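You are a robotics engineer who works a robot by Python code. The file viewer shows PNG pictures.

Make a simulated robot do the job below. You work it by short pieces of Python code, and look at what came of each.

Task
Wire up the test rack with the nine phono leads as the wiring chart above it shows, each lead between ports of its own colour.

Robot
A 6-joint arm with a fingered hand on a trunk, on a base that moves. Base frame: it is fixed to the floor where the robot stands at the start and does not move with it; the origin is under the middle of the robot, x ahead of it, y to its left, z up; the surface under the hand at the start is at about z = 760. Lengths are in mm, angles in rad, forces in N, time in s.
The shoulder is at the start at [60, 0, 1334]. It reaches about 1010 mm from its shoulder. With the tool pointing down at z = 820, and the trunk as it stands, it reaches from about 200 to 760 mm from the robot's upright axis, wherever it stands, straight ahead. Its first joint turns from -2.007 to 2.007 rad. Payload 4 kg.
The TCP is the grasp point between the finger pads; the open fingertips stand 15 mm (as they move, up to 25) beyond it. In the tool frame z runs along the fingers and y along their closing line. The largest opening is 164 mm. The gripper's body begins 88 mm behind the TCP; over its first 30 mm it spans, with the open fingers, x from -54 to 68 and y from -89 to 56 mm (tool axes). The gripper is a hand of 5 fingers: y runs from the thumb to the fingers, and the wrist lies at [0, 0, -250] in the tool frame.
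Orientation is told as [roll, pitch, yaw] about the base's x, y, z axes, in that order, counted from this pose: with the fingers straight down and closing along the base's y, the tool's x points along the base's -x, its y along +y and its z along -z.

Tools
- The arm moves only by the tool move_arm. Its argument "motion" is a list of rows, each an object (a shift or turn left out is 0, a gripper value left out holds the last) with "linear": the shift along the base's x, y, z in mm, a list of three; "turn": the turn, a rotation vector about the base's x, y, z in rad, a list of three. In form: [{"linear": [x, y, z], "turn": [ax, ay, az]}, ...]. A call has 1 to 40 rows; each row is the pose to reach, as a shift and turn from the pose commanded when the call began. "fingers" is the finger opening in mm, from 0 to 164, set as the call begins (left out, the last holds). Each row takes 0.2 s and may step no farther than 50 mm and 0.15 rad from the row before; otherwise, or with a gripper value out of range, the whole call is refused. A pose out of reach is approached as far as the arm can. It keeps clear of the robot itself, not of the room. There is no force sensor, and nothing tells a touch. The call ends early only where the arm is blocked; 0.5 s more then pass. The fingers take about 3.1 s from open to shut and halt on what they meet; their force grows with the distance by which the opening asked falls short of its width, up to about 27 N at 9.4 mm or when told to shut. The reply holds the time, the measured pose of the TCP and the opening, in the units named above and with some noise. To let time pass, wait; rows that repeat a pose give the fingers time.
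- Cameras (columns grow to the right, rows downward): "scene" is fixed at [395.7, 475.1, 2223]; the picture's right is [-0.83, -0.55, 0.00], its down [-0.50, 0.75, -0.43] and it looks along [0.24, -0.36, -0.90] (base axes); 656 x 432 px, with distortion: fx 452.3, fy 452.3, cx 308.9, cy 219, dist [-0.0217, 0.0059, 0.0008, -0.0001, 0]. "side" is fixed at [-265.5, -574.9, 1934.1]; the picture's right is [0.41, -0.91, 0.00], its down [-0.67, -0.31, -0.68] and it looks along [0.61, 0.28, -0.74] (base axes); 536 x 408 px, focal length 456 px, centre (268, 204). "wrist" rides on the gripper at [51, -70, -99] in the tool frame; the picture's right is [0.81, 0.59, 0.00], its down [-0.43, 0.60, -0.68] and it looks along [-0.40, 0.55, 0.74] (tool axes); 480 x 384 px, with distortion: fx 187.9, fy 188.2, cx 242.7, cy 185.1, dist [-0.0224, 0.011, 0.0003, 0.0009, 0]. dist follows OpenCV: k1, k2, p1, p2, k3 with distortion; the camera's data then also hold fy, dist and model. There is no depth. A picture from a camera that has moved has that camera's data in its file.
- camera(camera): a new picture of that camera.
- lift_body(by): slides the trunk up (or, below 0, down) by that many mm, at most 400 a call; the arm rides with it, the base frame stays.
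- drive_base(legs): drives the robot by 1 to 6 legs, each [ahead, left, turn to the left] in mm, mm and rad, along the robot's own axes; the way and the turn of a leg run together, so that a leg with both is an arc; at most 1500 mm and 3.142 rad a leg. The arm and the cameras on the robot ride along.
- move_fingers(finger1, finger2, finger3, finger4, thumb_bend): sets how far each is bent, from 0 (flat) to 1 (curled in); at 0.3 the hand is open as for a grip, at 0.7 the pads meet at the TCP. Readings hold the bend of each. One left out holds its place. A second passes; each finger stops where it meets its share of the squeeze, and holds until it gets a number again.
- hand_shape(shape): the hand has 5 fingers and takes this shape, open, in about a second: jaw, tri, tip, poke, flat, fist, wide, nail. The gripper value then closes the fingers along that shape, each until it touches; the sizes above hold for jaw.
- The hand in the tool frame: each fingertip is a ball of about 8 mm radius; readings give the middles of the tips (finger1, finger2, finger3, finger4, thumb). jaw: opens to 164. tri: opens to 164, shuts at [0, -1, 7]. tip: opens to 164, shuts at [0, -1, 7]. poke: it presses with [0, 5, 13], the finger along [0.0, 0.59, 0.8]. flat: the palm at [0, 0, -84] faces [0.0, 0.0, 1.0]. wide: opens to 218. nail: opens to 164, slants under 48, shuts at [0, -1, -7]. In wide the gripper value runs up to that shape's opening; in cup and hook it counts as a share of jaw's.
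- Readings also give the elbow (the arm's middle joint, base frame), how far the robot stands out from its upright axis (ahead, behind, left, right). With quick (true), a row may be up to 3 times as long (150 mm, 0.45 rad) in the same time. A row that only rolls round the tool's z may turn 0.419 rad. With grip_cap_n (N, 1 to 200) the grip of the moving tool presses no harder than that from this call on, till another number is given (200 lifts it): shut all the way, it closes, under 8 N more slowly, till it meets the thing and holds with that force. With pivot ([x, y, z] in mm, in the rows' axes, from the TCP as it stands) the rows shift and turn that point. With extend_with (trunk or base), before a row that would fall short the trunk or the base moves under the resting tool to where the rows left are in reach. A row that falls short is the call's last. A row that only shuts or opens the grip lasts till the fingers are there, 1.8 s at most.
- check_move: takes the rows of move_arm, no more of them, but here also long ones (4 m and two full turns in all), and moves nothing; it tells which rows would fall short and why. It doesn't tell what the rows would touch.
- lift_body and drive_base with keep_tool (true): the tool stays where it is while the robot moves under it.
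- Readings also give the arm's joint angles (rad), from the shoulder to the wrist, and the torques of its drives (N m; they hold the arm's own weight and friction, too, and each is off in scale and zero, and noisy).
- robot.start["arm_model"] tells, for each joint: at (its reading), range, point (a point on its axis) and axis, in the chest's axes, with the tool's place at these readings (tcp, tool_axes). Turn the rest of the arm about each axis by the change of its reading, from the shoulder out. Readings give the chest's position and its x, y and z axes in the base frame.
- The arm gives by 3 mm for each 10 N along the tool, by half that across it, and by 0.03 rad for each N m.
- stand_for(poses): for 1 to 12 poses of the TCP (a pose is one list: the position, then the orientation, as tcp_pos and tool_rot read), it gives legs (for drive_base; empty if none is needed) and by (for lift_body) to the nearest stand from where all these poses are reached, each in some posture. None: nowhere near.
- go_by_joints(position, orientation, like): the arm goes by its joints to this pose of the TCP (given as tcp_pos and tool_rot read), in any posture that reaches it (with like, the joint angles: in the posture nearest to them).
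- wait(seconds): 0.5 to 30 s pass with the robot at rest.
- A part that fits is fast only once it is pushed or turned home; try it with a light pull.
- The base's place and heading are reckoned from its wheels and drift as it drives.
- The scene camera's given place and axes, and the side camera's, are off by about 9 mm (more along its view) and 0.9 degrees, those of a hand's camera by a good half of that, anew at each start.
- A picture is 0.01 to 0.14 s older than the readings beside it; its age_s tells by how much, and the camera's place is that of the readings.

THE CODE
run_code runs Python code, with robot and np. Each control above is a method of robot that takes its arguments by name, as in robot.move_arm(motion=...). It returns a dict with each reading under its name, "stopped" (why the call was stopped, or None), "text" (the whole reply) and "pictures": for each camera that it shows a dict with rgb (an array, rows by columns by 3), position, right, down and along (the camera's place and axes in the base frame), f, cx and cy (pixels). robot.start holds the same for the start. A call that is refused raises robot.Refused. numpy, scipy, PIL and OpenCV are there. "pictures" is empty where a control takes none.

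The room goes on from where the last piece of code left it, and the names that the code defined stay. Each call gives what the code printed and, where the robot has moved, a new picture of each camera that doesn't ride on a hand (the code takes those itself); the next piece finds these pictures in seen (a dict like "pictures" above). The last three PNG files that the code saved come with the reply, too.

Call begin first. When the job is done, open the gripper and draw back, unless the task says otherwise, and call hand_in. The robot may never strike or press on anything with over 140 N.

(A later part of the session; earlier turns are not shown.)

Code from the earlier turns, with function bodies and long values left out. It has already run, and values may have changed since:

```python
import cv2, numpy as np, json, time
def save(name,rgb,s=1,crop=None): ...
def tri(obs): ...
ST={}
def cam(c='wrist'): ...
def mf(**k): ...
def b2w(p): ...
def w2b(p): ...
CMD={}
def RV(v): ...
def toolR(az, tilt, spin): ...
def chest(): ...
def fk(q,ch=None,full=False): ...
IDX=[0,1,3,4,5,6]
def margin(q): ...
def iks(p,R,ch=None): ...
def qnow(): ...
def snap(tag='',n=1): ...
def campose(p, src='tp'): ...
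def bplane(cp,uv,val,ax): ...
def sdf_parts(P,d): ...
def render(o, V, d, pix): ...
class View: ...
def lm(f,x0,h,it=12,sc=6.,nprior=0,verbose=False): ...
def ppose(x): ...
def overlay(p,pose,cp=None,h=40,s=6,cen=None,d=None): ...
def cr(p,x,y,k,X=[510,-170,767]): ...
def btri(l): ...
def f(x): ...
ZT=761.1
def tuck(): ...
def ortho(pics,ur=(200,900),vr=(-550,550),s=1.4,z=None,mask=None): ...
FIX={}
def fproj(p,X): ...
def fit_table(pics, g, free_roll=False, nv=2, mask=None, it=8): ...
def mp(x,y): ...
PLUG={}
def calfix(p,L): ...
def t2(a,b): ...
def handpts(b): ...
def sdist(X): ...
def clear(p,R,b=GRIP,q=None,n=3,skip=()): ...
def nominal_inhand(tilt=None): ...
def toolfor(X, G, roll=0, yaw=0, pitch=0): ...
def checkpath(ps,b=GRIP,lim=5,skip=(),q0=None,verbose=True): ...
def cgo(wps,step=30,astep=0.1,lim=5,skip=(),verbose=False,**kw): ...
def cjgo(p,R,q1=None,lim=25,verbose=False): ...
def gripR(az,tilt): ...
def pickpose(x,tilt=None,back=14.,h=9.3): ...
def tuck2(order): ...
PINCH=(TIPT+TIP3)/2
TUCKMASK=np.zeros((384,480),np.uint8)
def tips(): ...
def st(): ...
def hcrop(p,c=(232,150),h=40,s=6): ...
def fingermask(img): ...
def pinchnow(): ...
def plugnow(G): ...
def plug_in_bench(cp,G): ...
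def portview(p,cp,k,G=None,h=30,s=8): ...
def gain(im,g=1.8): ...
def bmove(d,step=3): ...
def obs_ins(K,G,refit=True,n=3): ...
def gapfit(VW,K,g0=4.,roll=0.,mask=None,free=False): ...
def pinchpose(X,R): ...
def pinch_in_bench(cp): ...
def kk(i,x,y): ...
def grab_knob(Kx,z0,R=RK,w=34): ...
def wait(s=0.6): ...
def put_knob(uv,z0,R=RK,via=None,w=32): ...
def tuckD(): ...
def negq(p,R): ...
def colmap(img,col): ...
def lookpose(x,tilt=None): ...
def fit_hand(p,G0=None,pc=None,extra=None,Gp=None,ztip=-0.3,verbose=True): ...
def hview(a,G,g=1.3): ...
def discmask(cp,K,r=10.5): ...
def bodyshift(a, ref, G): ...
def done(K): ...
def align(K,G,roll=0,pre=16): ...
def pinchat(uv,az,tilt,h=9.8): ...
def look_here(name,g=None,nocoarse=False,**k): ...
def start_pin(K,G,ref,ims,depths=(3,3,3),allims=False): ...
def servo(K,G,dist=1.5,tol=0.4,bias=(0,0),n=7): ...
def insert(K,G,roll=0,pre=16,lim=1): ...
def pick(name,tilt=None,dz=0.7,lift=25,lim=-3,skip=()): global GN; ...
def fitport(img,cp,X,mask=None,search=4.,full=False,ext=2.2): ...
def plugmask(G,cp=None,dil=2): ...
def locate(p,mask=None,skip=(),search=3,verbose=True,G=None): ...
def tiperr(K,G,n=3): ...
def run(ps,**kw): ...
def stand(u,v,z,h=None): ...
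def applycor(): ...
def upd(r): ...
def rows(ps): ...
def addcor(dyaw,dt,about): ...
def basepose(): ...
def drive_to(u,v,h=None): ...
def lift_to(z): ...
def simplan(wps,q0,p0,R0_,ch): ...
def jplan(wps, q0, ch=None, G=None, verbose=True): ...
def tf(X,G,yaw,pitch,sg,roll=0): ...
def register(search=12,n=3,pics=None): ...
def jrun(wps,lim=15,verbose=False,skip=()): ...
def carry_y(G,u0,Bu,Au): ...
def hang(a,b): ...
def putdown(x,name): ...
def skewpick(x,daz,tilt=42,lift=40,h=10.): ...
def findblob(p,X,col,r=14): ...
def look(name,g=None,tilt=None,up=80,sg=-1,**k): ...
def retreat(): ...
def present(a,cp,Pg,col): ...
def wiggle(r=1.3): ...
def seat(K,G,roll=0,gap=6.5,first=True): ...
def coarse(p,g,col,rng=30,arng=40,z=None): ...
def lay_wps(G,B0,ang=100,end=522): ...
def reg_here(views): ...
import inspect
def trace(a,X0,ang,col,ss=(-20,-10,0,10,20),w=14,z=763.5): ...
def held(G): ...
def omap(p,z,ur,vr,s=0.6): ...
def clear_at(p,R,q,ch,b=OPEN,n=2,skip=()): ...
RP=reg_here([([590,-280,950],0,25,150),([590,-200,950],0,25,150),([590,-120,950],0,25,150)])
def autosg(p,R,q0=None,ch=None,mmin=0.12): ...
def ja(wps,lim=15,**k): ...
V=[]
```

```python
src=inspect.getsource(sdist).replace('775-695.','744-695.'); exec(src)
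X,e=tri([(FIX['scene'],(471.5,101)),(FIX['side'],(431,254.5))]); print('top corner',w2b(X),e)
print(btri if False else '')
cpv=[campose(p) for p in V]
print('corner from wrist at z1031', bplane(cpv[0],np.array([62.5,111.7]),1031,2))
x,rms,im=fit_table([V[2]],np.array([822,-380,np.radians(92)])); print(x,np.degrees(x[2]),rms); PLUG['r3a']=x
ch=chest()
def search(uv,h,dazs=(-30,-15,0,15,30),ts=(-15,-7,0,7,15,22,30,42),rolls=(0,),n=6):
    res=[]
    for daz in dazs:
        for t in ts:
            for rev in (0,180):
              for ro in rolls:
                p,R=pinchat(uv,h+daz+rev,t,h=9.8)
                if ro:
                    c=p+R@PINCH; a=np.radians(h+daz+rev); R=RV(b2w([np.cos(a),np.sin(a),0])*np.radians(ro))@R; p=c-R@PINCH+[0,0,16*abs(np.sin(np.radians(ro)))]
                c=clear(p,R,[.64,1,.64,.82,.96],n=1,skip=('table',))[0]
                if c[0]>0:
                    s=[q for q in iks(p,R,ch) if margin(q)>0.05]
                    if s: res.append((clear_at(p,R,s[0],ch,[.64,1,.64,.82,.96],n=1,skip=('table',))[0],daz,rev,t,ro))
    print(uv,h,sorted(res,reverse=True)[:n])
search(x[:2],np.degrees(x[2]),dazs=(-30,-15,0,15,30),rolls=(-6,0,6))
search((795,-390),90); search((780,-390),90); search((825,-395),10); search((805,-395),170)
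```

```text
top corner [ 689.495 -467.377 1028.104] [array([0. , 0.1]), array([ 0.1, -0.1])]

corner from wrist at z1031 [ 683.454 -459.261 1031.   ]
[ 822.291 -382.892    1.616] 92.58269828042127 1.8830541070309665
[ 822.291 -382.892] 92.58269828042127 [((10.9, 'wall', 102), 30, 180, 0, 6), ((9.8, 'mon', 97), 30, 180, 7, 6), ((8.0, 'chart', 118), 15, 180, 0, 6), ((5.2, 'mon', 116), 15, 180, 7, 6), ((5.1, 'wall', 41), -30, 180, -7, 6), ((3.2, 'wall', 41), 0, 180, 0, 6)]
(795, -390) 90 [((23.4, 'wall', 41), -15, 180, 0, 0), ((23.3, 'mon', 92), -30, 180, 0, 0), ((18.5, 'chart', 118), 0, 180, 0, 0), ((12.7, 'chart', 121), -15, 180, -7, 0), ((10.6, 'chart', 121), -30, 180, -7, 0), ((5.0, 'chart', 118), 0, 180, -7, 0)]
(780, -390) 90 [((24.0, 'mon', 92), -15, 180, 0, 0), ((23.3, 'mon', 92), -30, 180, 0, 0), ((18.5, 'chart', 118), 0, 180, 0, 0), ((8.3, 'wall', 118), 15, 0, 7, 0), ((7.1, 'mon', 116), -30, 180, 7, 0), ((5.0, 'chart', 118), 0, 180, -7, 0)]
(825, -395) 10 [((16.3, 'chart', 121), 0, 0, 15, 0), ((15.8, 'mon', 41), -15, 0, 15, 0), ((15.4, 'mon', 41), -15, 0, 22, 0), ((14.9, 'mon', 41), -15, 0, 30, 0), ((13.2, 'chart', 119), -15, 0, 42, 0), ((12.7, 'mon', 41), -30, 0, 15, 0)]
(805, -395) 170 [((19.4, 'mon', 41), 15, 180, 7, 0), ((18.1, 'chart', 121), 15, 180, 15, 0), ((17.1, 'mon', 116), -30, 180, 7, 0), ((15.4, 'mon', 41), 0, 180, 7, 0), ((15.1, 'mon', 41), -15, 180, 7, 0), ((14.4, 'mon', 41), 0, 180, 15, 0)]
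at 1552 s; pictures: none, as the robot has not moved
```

```python
def pinchroll(uv,az,t,ro,h=9.8):
    p,R=pinchat(uv,az,t,h=h); c=p+R@PINCH; a=np.radians(az); R=RV(b2w([np.cos(a),np.sin(a),0])*np.radians(ro))@R
    return c-R@PINCH+[0,0,17*abs(np.sin(np.radians(ro)))],R
x=PLUG['r3a']; HB=[.64,1,.64,.82,.96]
for daz,t,ro in [(20,2,5),(22,3,6),(25,3,4),(20,0,7),(25,3,7)]:
    p,R=pinchroll(x[:2],np.degrees(x[2])+daz-180,t,ro,h=9.5)
    q=autosg(p,R); print(daz,t,ro,clear(p,R,HB,q,4),q[IDX].round(2),round(margin(q),2),[clear(p+b2w([-du,0,dz]),R,HB,None,1)[0] for du,dz in ((8,40),(15,100),(20,170),(20,240))])
```

```text
20 2 5 [(1.5, 'table', 17), (10.5, 'wall', 41), (11.1, 'chart', 118), (17.5, 'mon', 96)] [ 0.07  1.7   0.41  0.01  0.94 -1.41] 0.37 [(10.5, 'chart', 118), (13.6, 'chart', 118), (20.1, 'chart', 118), (30.5, 'wall', 41)]
22 3 6 [(1.5, 'table', 17), (9.9, 'chart', 118), (12.7, 'wall', 41), (16.5, 'mon', 97)] [ 0.07  1.64  0.52  0.01  0.86 -1.44] 0.48 [(9.3, 'chart', 118), (12.4, 'chart', 118), (19.1, 'chart', 118), (32.7, 'wall', 41)]
25 3 4 [(1.5, 'table', 17), (11.4, 'wall', 102), (14.7, 'mon', 97), (15.1, 'chart', 118)] [ 0.06  1.73  0.35 -0.01  0.98 -1.48] 0.31 [(14.5, 'chart', 118), (15.0, 'mon', 96), (22.5, 'mon', 41), (31.4, 'wall', 102)]
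20 0 7 [(1.5, 'table', 17), (6.4, 'chart', 118), (11.6, 'wall', 41), (22.5, 'mon', 96)] [ 0.08  1.66  0.48  0.07  0.89 -1.47] 0.45 [(5.7, 'chart', 118), (9.0, 'chart', 118), (15.9, 'chart', 118), (31.6, 'wall', 41)]
25 3 7 [(1.4, 'table', 17), (9.0, 'chart', 118), (15.2, 'wall', 41), (17.6, 'mon', 96)] [ 0.07  1.62  0.57  0.03  0.82 -1.52] 0.53 [(8.3, 'chart', 118), (11.8, 'chart', 118), (18.8, 'chart', 118), (35.2, 'wall', 41)]
at 1552 s; pictures: none, as the robot has not moved
```

```python
cgo([(b2w([780,-380,1130]),None)],lim=10); lift_to(1240)
mf(finger1=.635,finger3=.635)
p,R=pinchroll(x[:2],np.degrees(x[2])+24-180,3,5,h=9.5)
ja([(p+b2w([-20,0,270]),R)],lim=12,verbose=True)
cgo([(p+b2w([-20,0,170]),R),(p+b2w([-14,0,100]),R)],step=15,lim=8); wait(); a=snap('g',2)
cgo([(p+b2w([-6,0,35]),R)],step=10,lim=8); wait(); b=snap('g',3); st(); print(qnow().round(2))
save('a.png',np.hstack([a['rgb'],b['rgb']]),1.5); save('b.png',cam('side')['rgb'],4,(340,150,500,320))
try:
    x2,rms,im=fit_table([b],x); print(x2,rms); save('c.png',im[0])
except Exception as ex: print(ex)
```

```text
[ 804. -387. 1049.] [ 0.07  0.92  1.06  0.    1.06 -1.48] m 0.36 elbow [ 393. -356. 1424.]
bend [0.63, 1.0, 0.63, 0.82, 0.95] f1,f3 [21.6, -7.4, 7.4] [-13.1, 18.3, 7.0] err [-1.8 -0.7 -0.9] [-3. -0.  2.]
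[ 0.06  1.37  0.    0.83 -0.    0.83 -1.48]
need at least one array to concatenate
at 1565 s; pictures: scene, side, a.png, b.png
```

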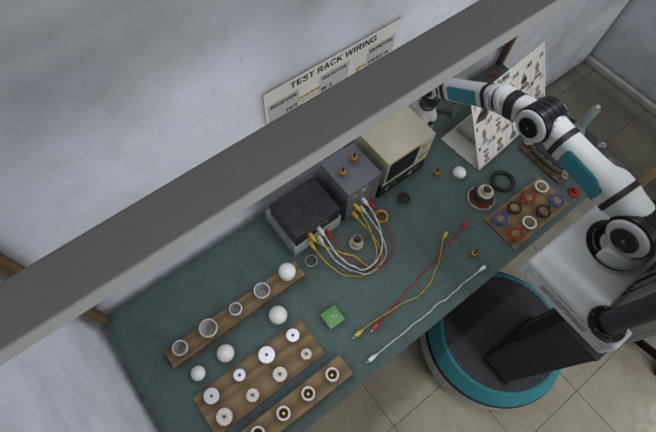

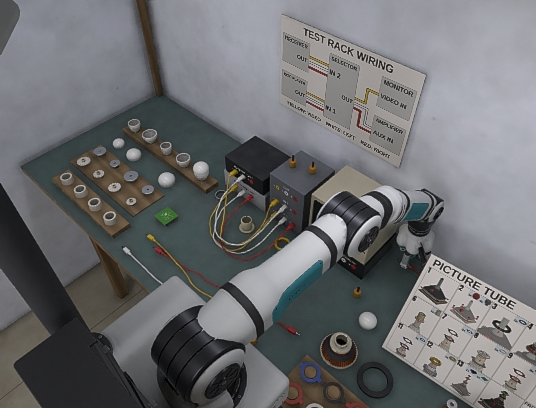

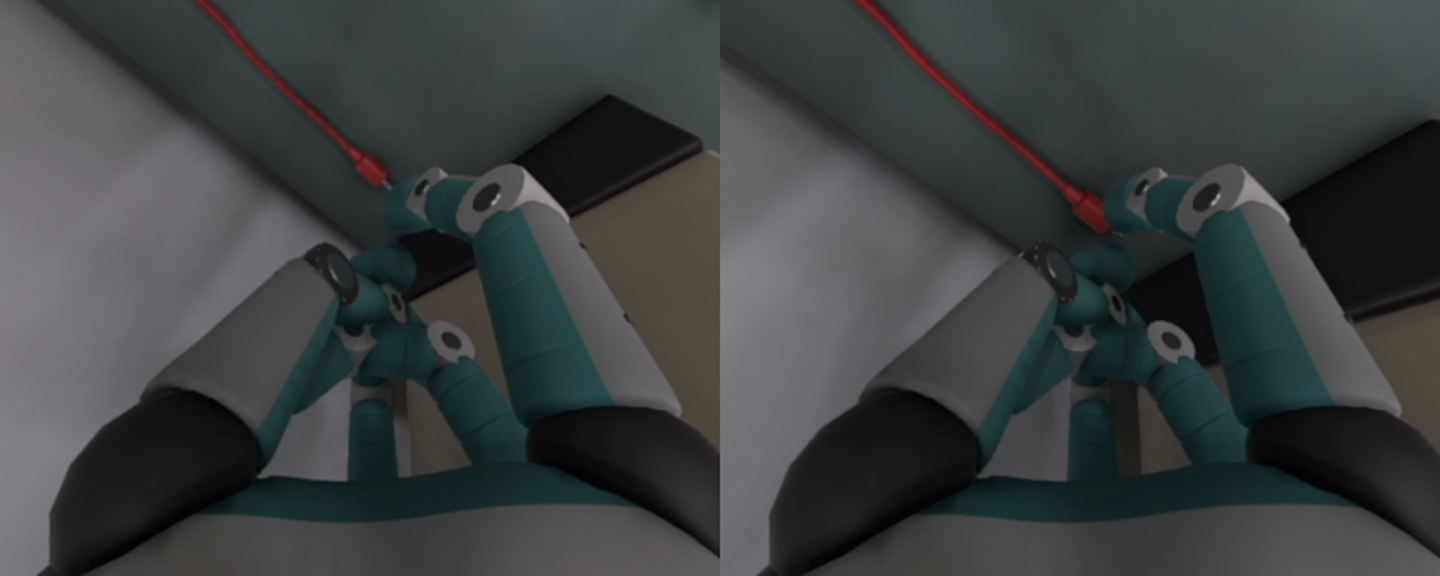

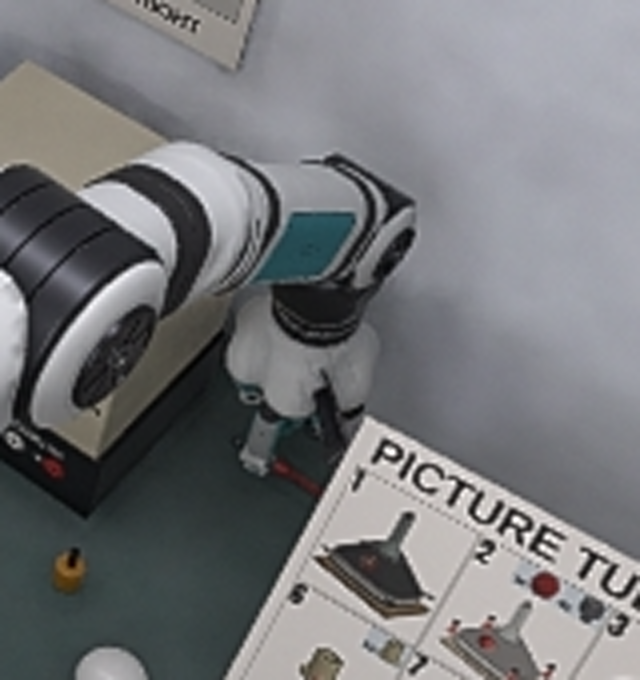

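```python
x2,rms,im=fit_table([a],x,mask=TUCKMASK*0); print(x2,rms); 
x3,rms,im3=fit_table([b],x2,mask=TUCKMASK*0); print(x3,rms); save('c.png',np.hstack([gain(im[0],1.5),gain(im3[0],1.5)]))
x=x2
p,R=pinchroll(x[:2],np.degrees(PLUG['r3a'][2])+24-180,3,5,h=9.3); print(clear(p,R,ST['bend']))
cgo([(p+[0,0,18],R),(p,R)],step=6,lim=-2); wait(); print(tips().round(1).tolist())
for b_ in (.66,.675): mf(finger1=b_,finger3=b_)
print(tips().round(1).tolist()); c1=snap('g',2)
mf(finger1=.73,finger3=.73); st(); c2=snap('g',2)
cgo([(p+b2w([-3,0,8]),R)],step=4,lim=-2); wait(); st(); c3=snap('g',2)
save('a.png',np.hstack([gain(hcrop(c,s=5),1.5) for c in (c1,c2,c3)]))
```

```text
[ 822.758 -383.08     1.615] 2.6354948454703186
[ 822.139 -383.322    1.565] 5.4131450212143974
[(1.1, 'table', 17), (11.7, 'wall', 41), (12.9, 'chart', 118)]
[[802.8, -392.3, 769.7], [841.1, -372.7, 773.8]]
[[811.3, -390.7, 772.0], [835.4, -378.2, 774.0]]
bend [0.67, 1.0, 0.67, 0.82, 0.98] f1,f3 [12.4, -3.5, 7.5] [-7.9, 10.7, 7.8] err [ 0.3 -1.   0.8] [-3. -0.  2.]
bend [0.67, 1.0, 0.67, 0.82, 0.98] f1,f3 [11.8, -5.4, 7.7] [-7.7, 10.0, 7.1] err [-1.1 -1.   0.5] [-3. -0.  2.]
at 1572 s; pictures: scene, side, c.png, a.png
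```

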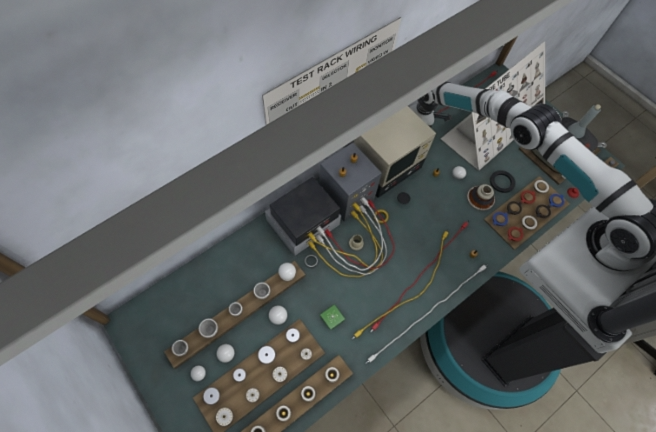

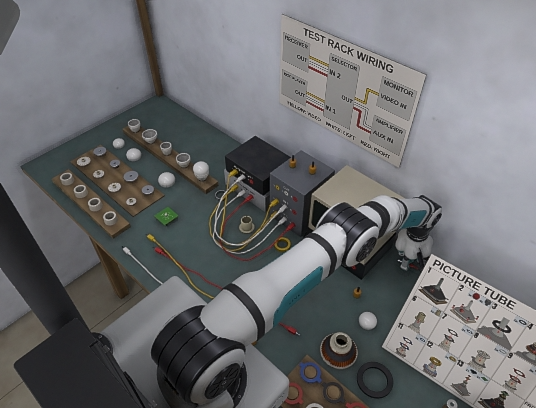

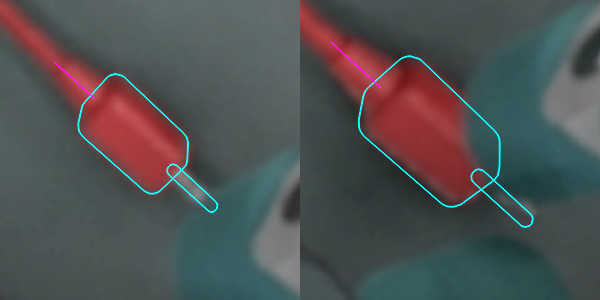

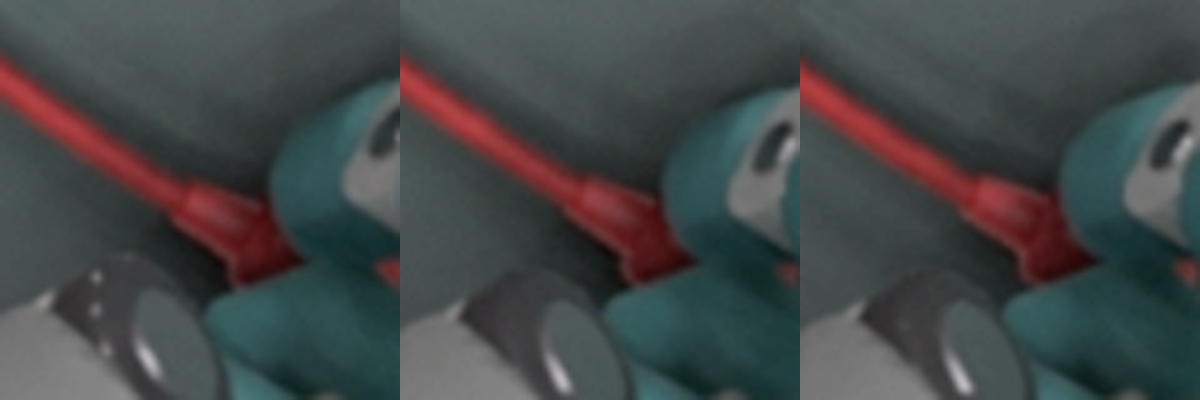

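```python
W=[pinchroll([812,-385],-70,2,4,h=15),pinchroll([800,-389],-80,1,3,h=14),pinchroll([793,-391],-88,0,3,h=13)]
print([clear(p,R,ST['bend'],n=2,skip=('table',)) for p,R in W])
cgo(W,step=6,astep=.05,lim=2); bmove([0,0,-3.]); wait()
mf(finger1=.66,finger3=.66); mf(finger1=.635,finger3=.635)
cgo([(CMD['p']+[0,0,25],None)],step=8,lim=-1); p,R=pinchat([790,-388],-105,0,h=100); cgo([(p,R)],step=12,lim=8); wait(); a=snap('g',3)
x2,s_=coarse(a,np.array([793,-391,np.radians(68)]),'r',rng=12,arng=32); print(x2)
x,rms,im=fit_table([a],x2,mask=TUCKMASK*0); print(x,np.degrees(x[2]),rms); save('a.png',np.hstack([a['rgb'],cv2.resize(gain(im[0],1.5),(384,384))]))
search(x[:2],np.degrees(x[2]),dazs=(-5,0,5),ts=(-7,-3,0,3,7))
```

```text
[[(5.1, 'chart', 118), (18.5, 'mon', 95)], [(7.0, 'chart', 118), (21.7, 'mon', 95)], [(14.5, 'chart', 118), (25.0, 'mon', 94)]]
[ 791.931 -389.036    1.606]
[ 792.099 -389.772    1.615] 92.54777927426166 3.1275146816833583
[ 792.099 -389.772] 92.54777927426166 [((22.2, 'chart', 118), -5, 180, 0, 0), ((17.1, 'mon', 95), -5, 180, 3, 0), ((16.7, 'mon', 95), 0, 180, 3, 0), ((16.4, 'chart', 118), -5, 180, -3, 0), ((15.2, 'chart', 118), 0, 180, 0, 0), ((14.4, 'chart', 118), 5, 180, 3, 0)]
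at 1581 s; pictures: scene, side, a.png
```

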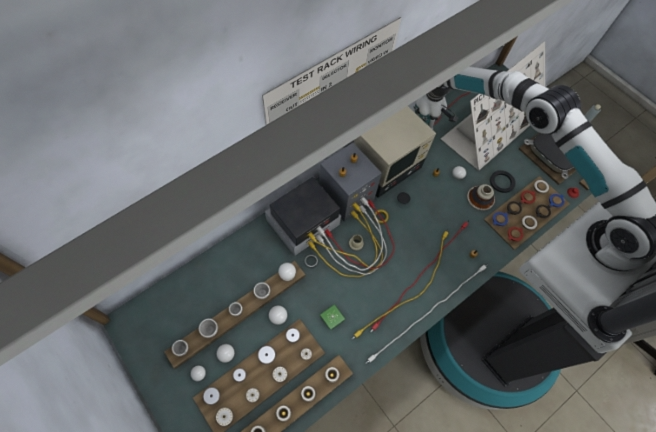

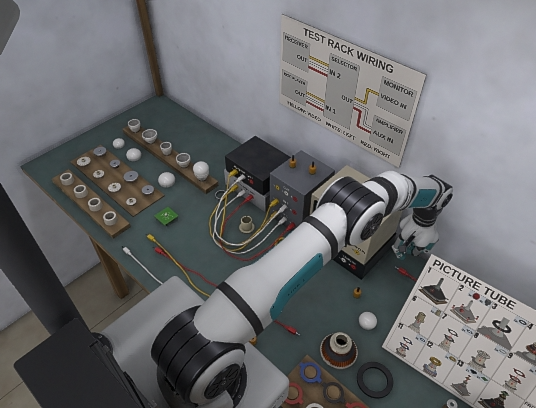

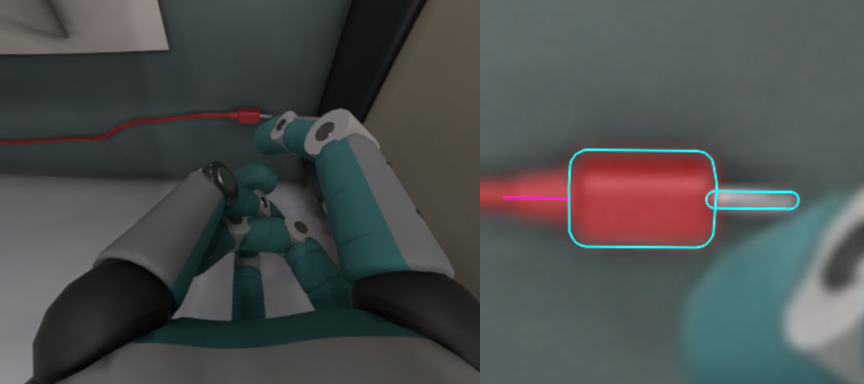

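```python
PLUG['r3a']=x
def hp(X,az,t):
    R=gripR(az,t); return b2w(X)-R@PINCH,R
def simja(wps,q0,ch,b=[.68,1,.68,.82,.97]):
    q=q0; W=[]
    for w in wps:
        q=autosg(w[0],w[1],q,ch); W.append((w[0],w[1],np.sign(q[5])))
    ps,Q=jplan(W,q0,ch,verbose=True); w=min([clear_at(p,R,q,ch,b,1)[0] for (p,R),q in zip(ps,Q)]); print('clear',w,'margin %.2f'%min(margin(q) for q in Q),len(ps)); return Q[-1],ps
ch=chest(); q0=autosg(*hp([792,-392,800],-90,0))
L1=[hp([792,-395,900],-92,0),hp([795,-400,1060],-100,0),hp([805,-410,1130],-140,-15),hp([810,-415,1220],-180,-45),hp([810,-410,1290],-180,-60),hp([800,-390,1360],-180,-70)]
q1,ps=simja(L1,q0,ch)
ch2=stand(-130,-325,1240)
q2=autosg(*hp([640,-390,1360],-180,-70),q1,ch2)
q3,ps=simja([hp([570,-370,1360],-180,-70),hp([520,-300,1350],-178,-70),hp([510,-290,1280],-178,-70)],q2,ch2)
L3=[hp([508,-275,1245],-175,-65),hp([495,-200,1185],-160,-50),hp([475,-90,1075],-140,-35),hp([455,20,960],-120,-25),hp([435,130,860],-100,-10),hp([415,235,800],-82,0)]
q4,ps=simja(L3,q3,ch2)
```

```text
[ 792. -400.  907.] [ 0.09  1.18  0.95  0.    1.01 -1.  ] m 0.41 elbow [ 431. -366. 1340.]
   [ 794. -405. 1067.] [ 0.09  0.96  0.94  0.    1.24 -0.87] m 0.17 elbow [ 401. -365. 1412.]
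   [ 800. -414. 1136.] [ 0.18  0.77  1.12  0.23  1.09 -0.34] m 0.32 elbow [ 361. -384. 1467.]
   [ 802. -415. 1222.] [0.14 0.37 1.69 0.35 0.31 0.19] m 0.69 elbow [ 255. -359. 1556.]
   [ 802. -410. 1289.] [ 0.15  0.25  1.82  1.36  0.13 -0.8 ] m 0.57 elbow [ 216. -353. 1574.]
   [ 792. -390. 1358.] [ 0.11  0.14  1.88  2.31  0.15 -1.73] m 0.46 elbow [ 179. -345. 1586.]
clear (16.3, 'chart', 118) margin 0.17 52
   [ 562. -370. 1358.] [ 0.11 -0.04  2.09  2.44  0.16 -1.85] m 0.27 elbow [ -48. -328. 1595.]
   [ 512. -300. 1348.] [-0.05 -0.18  2.25  0.08 -0.16  0.56] m 0.14 elbow [ -95. -326. 1594.]
   [ 502. -290. 1278.] [-0.08 -0.09  2.37  0.12 -0.36  0.54] m 0.20 elbow [ -65. -325. 1595.]
clear (171.8, 'beam', 122) margin 0.14 36
   [ 500. -276. 1244.] [-0.09 -0.05  2.36 -0.01 -0.31  0.64] m 0.20 elbow [ -49. -323. 1595.]
   [ 487. -203. 1186.] [-0.15  0.05  2.26 -1.36 -0.16  1.86] m 0.31 elbow [ -14. -316. 1591.]
   [ 469.  -95. 1078.] [-0.31  0.34  2.08 -2.16 -0.26  2.48] m 0.49 elbow [  76. -278. 1560.]
   [451.  14. 964.] [-0.48  0.69  1.8  -2.44 -0.36  2.58] m 0.42 elbow [ 154. -207. 1488.]
   [434. 124. 866.] [-0.69  1.08  1.28  0.19  0.66 -0.22] m 0.76 elbow [ 184. -116. 1372.]
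   [416. 230. 807.] [-0.85  1.68  0.25  0.    1.21 -0.23] m 0.20 elbow [ 157.  -64. 1164.]
clear (33.4, 'table', 17) margin 0.20 75
at 1581 s; pictures: none, as the robot has not moved
```

```python
def tipsavg(n=4):
    T_=[]
    for i in range(n): cam(); T_.append(tips())
    return np.mean(T_,0)
e=np.array([np.cos(x[2]),np.sin(x[2])])
p,R=pinchat(x[:2]-2*e,np.degrees(x[2])-180-2,0,h=9.6)
cgo([(p+[0,0,30],R)],step=12,lim=8); cgo([(p,R)],step=6,lim=-2); wait(); print(tipsavg().round(1).tolist())
mf(finger1=.66,finger3=.66); T_=tipsavg(); print(T_.round(1).tolist())
dz=float(np.clip(T_[:,2].mean()-769.4,0,2.5)); bmove([0,0,-dz]); wait(); print(dz,tipsavg().round(1).tolist())
for b_ in (.68,.73): mf(finger1=b_,finger3=b_)
print(tipsavg().round(1).tolist()); st(); c1=snap('g',2)
cgo([(p+[0,0,40],R)],step=8,lim=-3); wait(); st(); held(None); c2=snap('g',2)
save('a.png',np.hstack([gain(hcrop(c,s=5),1.5) for c in (c1,c2)]))
```

```text
[[769.9, -390.9, 770.8], [811.5, -389.8, 771.7]]
[[776.3, -391.7, 770.3], [806.3, -391.8, 770.2]]
0.833758352578684 [[776.3, -391.7, 770.3], [806.3, -391.8, 770.2]]
[[779.1, -394.4, 770.7], [802.2, -395.3, 770.3]]
bend [0.68, 1.0, 0.68, 0.82, 0.97] f1,f3 [10.9, -5.0, 7.0] [-8.4, 7.8, 7.2] err [-1.4 -0.2  0.7] [-2.  5. -4.]
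bend [0.68, 1.0, 0.68, 0.82, 0.97] f1,f3 [10.5, -6.4, 7.6] [-8.4, 7.8, 7.2] err [ 0.2 -1.2  1.5] [-2.  5. -4.]
at 1591 s; pictures: scene, side, a.png
```

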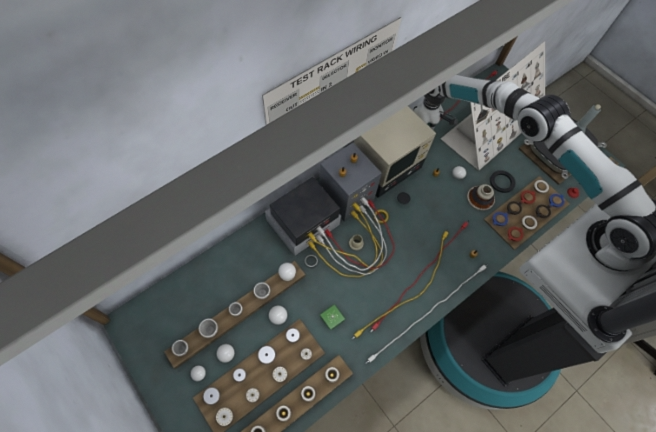

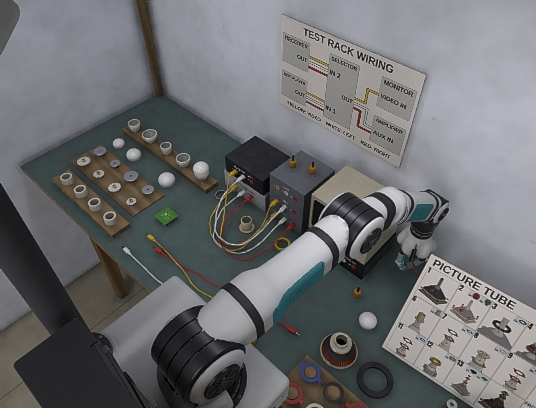

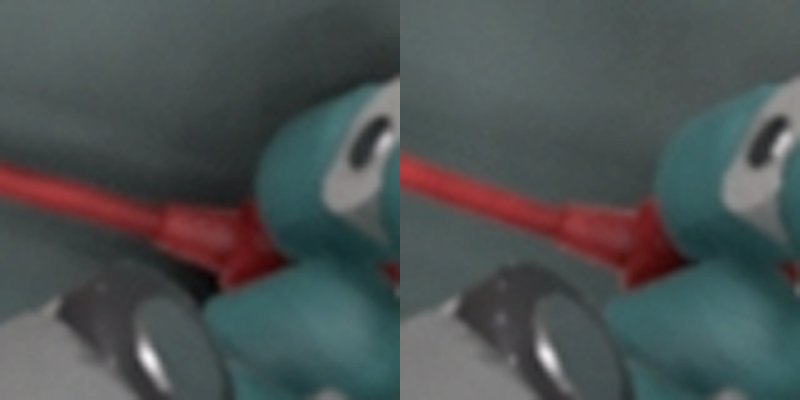

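```python
ims=[]
cgo([L1[0],L1[1]],step=15,lim=8); wait(); held(None); ims.append(snap('g',1))
STEP=14
ja(L1[2:4],lim=12); wait(); held(None); ims.append(snap('g',1))
save('a.png',np.hstack([gain(hcrop(c,s=5),1.3) for c in ims])); save('b.png',ims[-1]['rgb'],1.5); save('c.png',cam('side')['rgb'],3,(330,20,536,330))
```

```text
at 1600 s; pictures: scene, side, a.png, b.png, c.png
```

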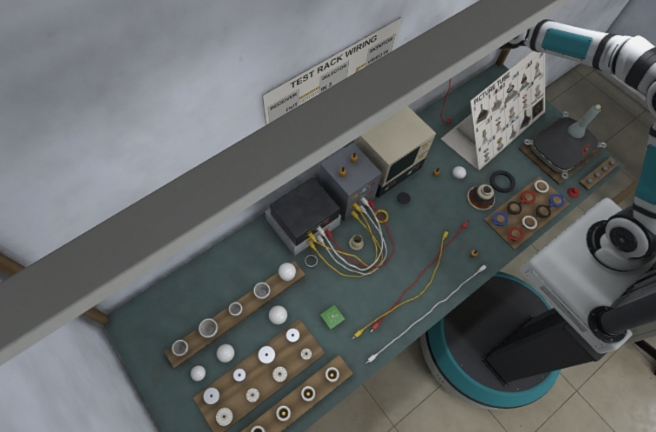

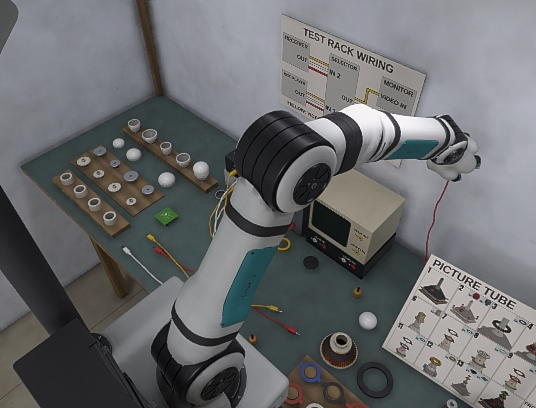

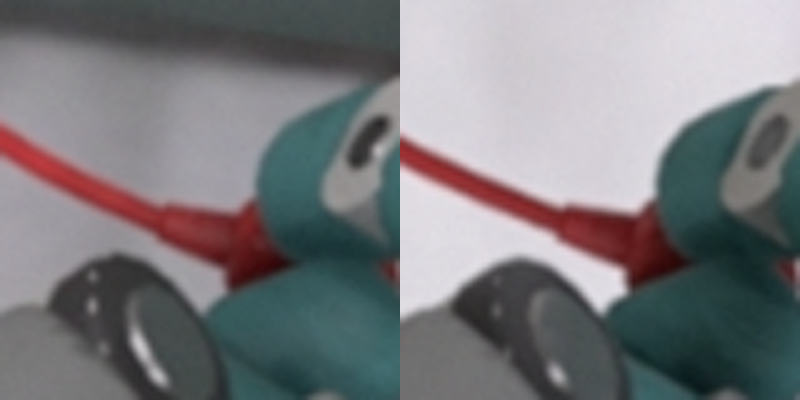

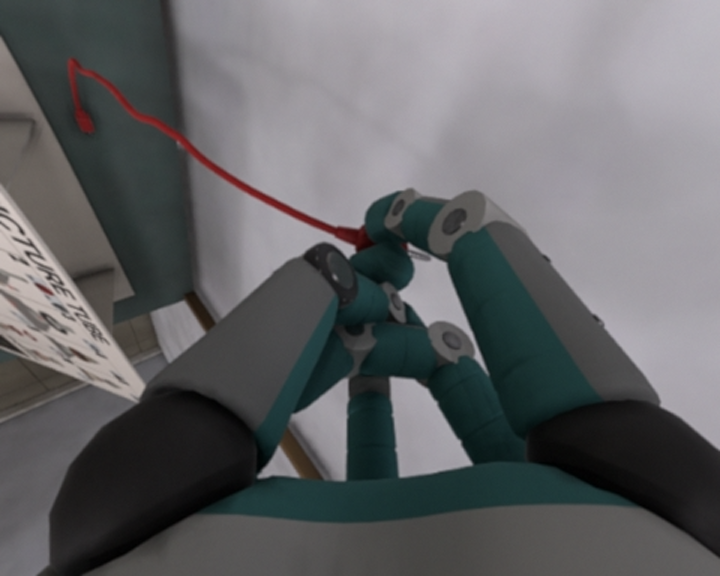

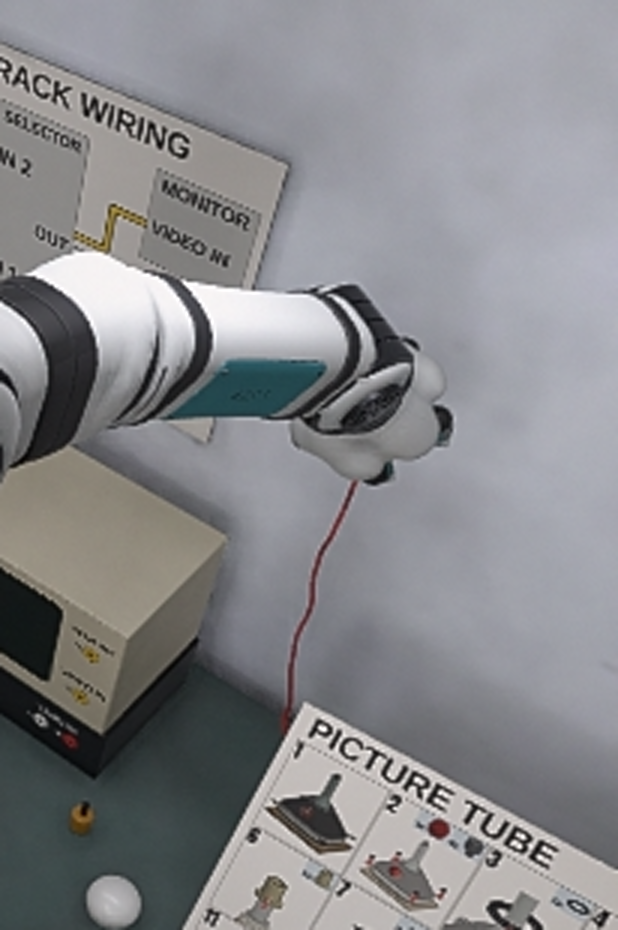

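```python
STEP=10
ja([hp([820,-420,1290],-180,-55),hp([820,-395,1360],-180,-62)],lim=12,verbose=True); wait(3); held(None); a=snap('g',1)
s=cam('side'); c=cam('scene')
save('b.png',a['rgb'],1.5); save('c.png',s['rgb'],3,(330,20,536,330)); save('a.png',c['rgb'],4,(400,20,560,200))
```

```text
[ 812. -420. 1290.] [ 0.16  0.3   1.7   0.63  0.23 -0.08] m 0.61 elbow [ 228. -357. 1567.]
   [ 812. -395. 1359.] [ 0.11  0.21  1.71  0.64  0.18 -0.06] m 0.52 elbow [ 200. -348. 1578.]
at 1607 s; pictures: scene, side, b.png, c.png, a.png
```

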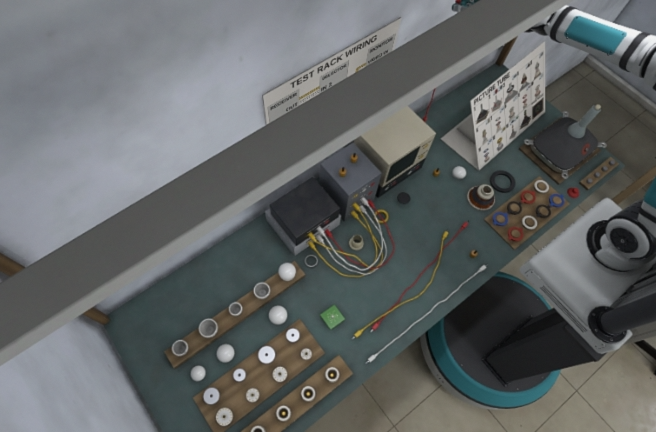

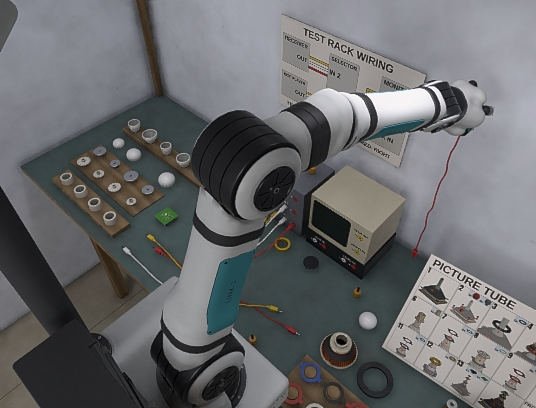

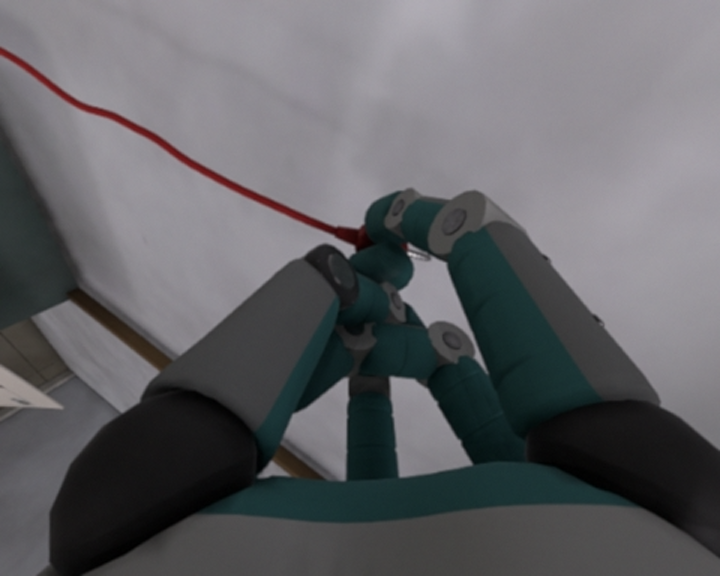

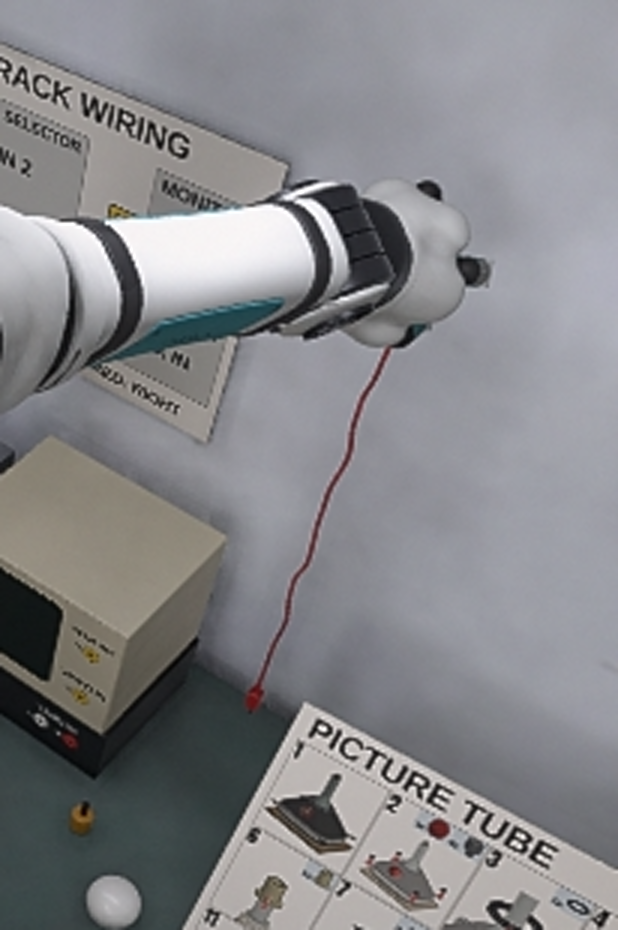

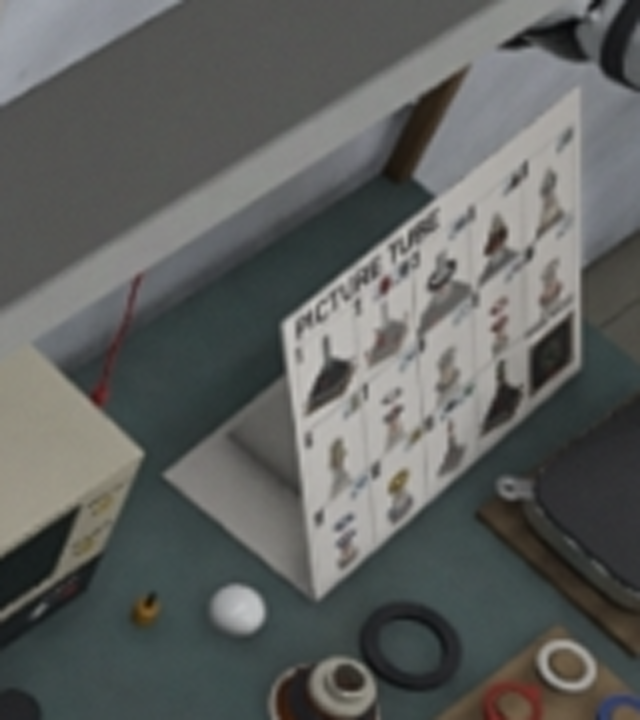

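```python
print(hang((425,120),(414.7,252.3)))
drive_to(-130,-325); wait(2); held(None)
ja([hp([590,-390,1355],-180,-62),hp([550,-345,1350],-180,-62),hp([540,-325,1310],-180,-62)],lim=12,verbose=True); wait(3); held(None)
s=cam('side'); c=cam('scene'); uvs=findblob(s,[515,-325,825],'r',14); uvc=findblob(c,[515,-325,825],'r',14); print(uvs,uvc,hang(uvc,uvs))
save('c.png',s['rgb'],3,(230,100,450,400)); save('a.png',c['rgb'],4,(380,100,540,280))
```

```text
(array([ 794., -402.,  871.]), np.float64(0.5))
base [-124.42  -331.036    0.598] -0.3402128653886038 None
   [ 582. -390. 1354.] [ 0.13  0.02  1.95  0.94  0.15 -0.37] m 0.33 elbow [ -22. -337. 1595.]
   [ 542. -345. 1349.] [ 0.03 -0.1   2.09  0.47  0.07  0.15] m 0.22 elbow [ -63. -331. 1598.]
   [ 532. -325. 1309.] [-0.02 -0.08  2.18  0.31 -0.04  0.32] m 0.23 elbow [ -57. -331. 1598.]
[334. 308.] [459. 187.] (array([ 523., -330.,  822.]), np.float64(0.7))
at 1620 s; pictures: scene, side, c.png, a.png
```

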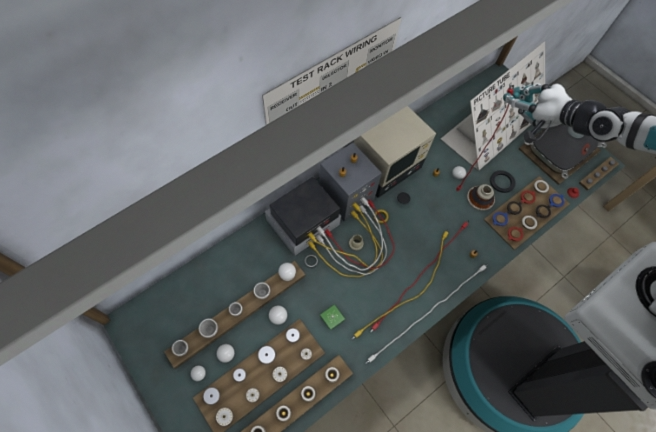

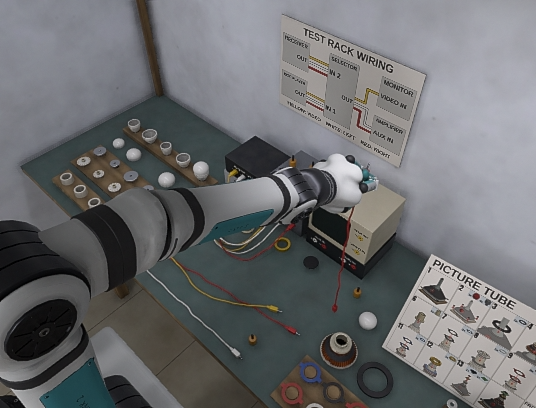

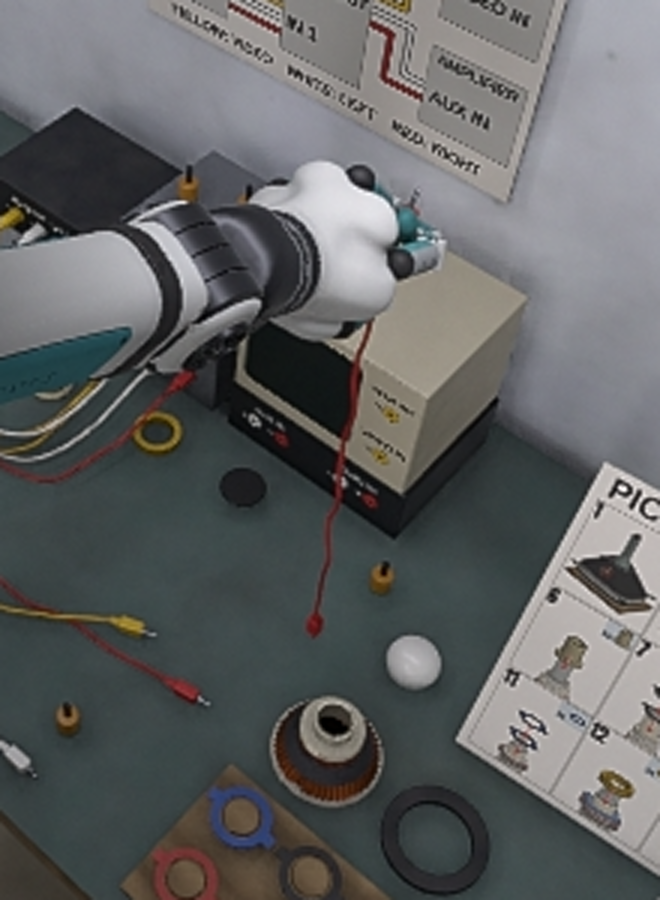

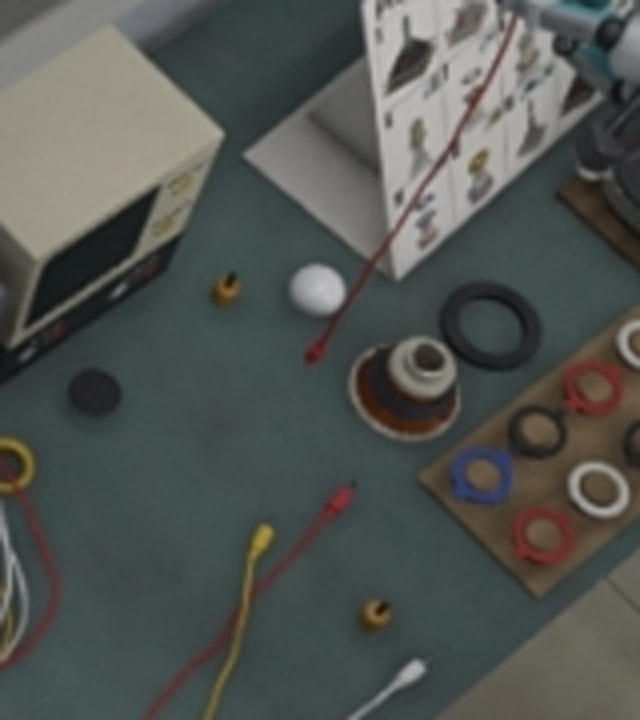

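```python
L3=[hp([535,-318,1277],-180,-62),hp([530,-295,1260],-178,-60),hp([520,-250,1232],-170,-52),hp([503,-180,1175],-155,-42),hp([478,-80,1075],-135,-28),hp([455,30,965],-115,-15),hp([435,130,870],-98,-7),hp([422,205,805],-82,0)]
_=simja(L3,qnow(),chest())
ja(L3[:5],lim=12); wait(); held(None)
s=cam('side'); c=cam('scene'); save('c.png',s['rgb'],3,(150,150,400,400)); save('a.png',c['rgb'],4,(340,150,500,330))
```

```text
[ 527. -318. 1276.] [-0.04 -0.04  2.23  0.21 -0.14  0.43] m 0.27 elbow [ -45. -329. 1597.]
   [ 522. -295. 1259.] [-0.08 -0.03  2.24  0.26 -0.13  0.39] m 0.29 elbow [ -40. -328. 1597.]
   [ 512. -251. 1233.] [-0.12  0.01  2.2   1.04  0.05 -0.45] m 0.32 elbow [ -28. -325. 1595.]
   [ 496. -183. 1177.] [-0.19  0.12  2.13  0.79  0.24 -0.34] m 0.43 elbow [  12. -315. 1588.]
   [ 473.  -85. 1079.] [-0.35  0.39  1.95  0.54  0.4  -0.28] m 0.61 elbow [  91. -273. 1554.]
   [452.  24. 971.] [-0.55  0.74  1.63  0.28  0.57 -0.18] m 0.85 elbow [ 160. -193. 1476.]
   [434. 125. 876.] [-0.71  1.1   1.22  0.12  0.74 -0.18] m 0.67 elbow [ 183. -115. 1370.]
   [423. 200. 812.] [-0.83  1.49  0.61  0.    1.04 -0.26] m 0.37 elbow [ 172.  -70. 1232.]
clear (38.4, 'table', 53) margin 0.24 87
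at 1630 s; pictures: scene, side, c.png, a.png
```

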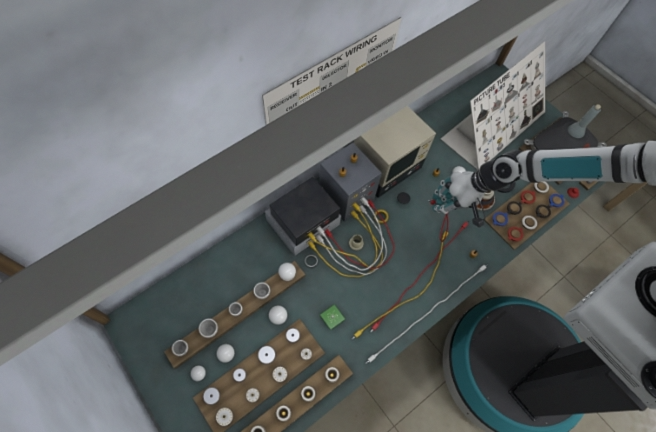

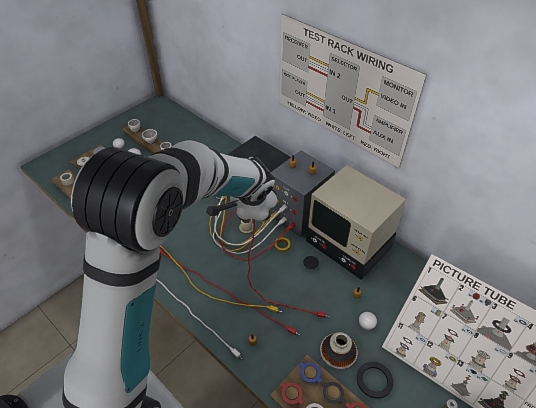

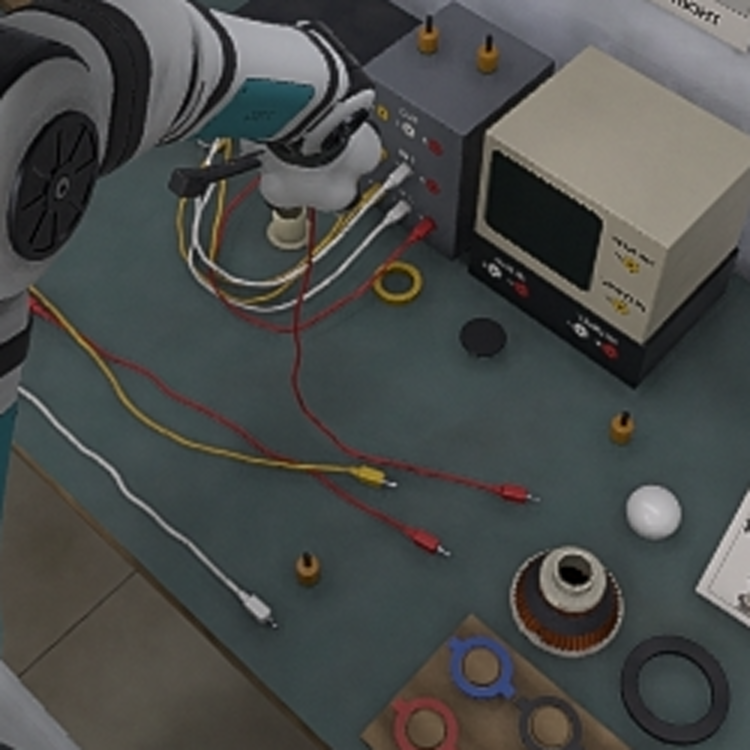

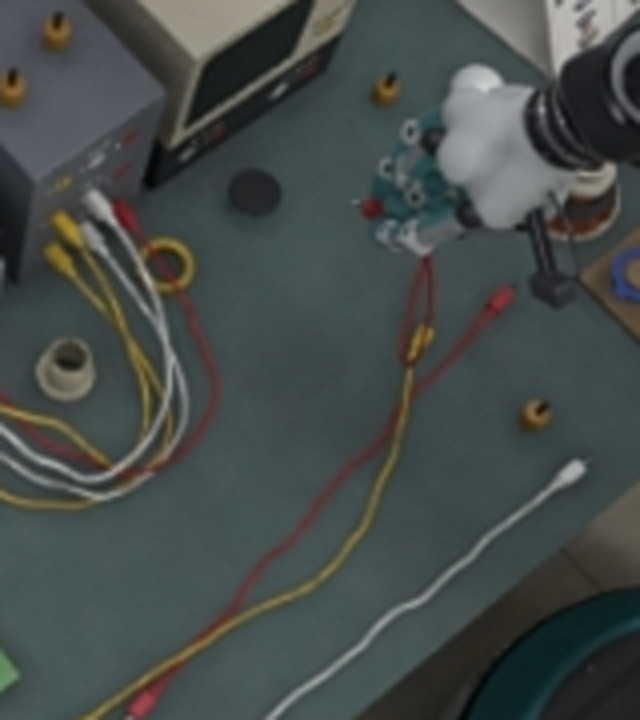

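```python
ja(L3[5:],lim=12); wait(); held(None)
p,R=pinchat([420,215],-82,0,h=11.2); cgo([(p+[0,0,12],R)],step=10,lim=3); cgo([(p,R)],step=4,lim=-1); wait(); print(tipsavg(2).round(1).tolist())
mf(finger1=.66,finger3=.66); mf(finger1=.63,finger3=.63); cgo([(p+[0,0,30],R)],step=8,lim=-1); cgo([(p+b2w([0,-30,100]),R)],lim=10)
STEP=25
ja([hp([480,50,1000],-60,15),hp([520,-150,1050],0,35)],lim=15); wait()
m=ortho([cam('scene')],ur=(221,720),vr=(-349,400),s=1.2); save('a.png',m); print(clear(CMD['p'],CMD['R'],ST['bend'],qnow()),w2b(fk(qnow(),None,True)[2][3]))
```

```text
[[408.0, 210.9, 770.8], [431.4, 214.5, 771.2]]
[(168.4, 'mon', 53), (186.8, 'sel', 53), (222.7, 'beam', 126)] [ 103.561 -260.539 1546.007]
at 1654 s; pictures: scene, side, a.png
```

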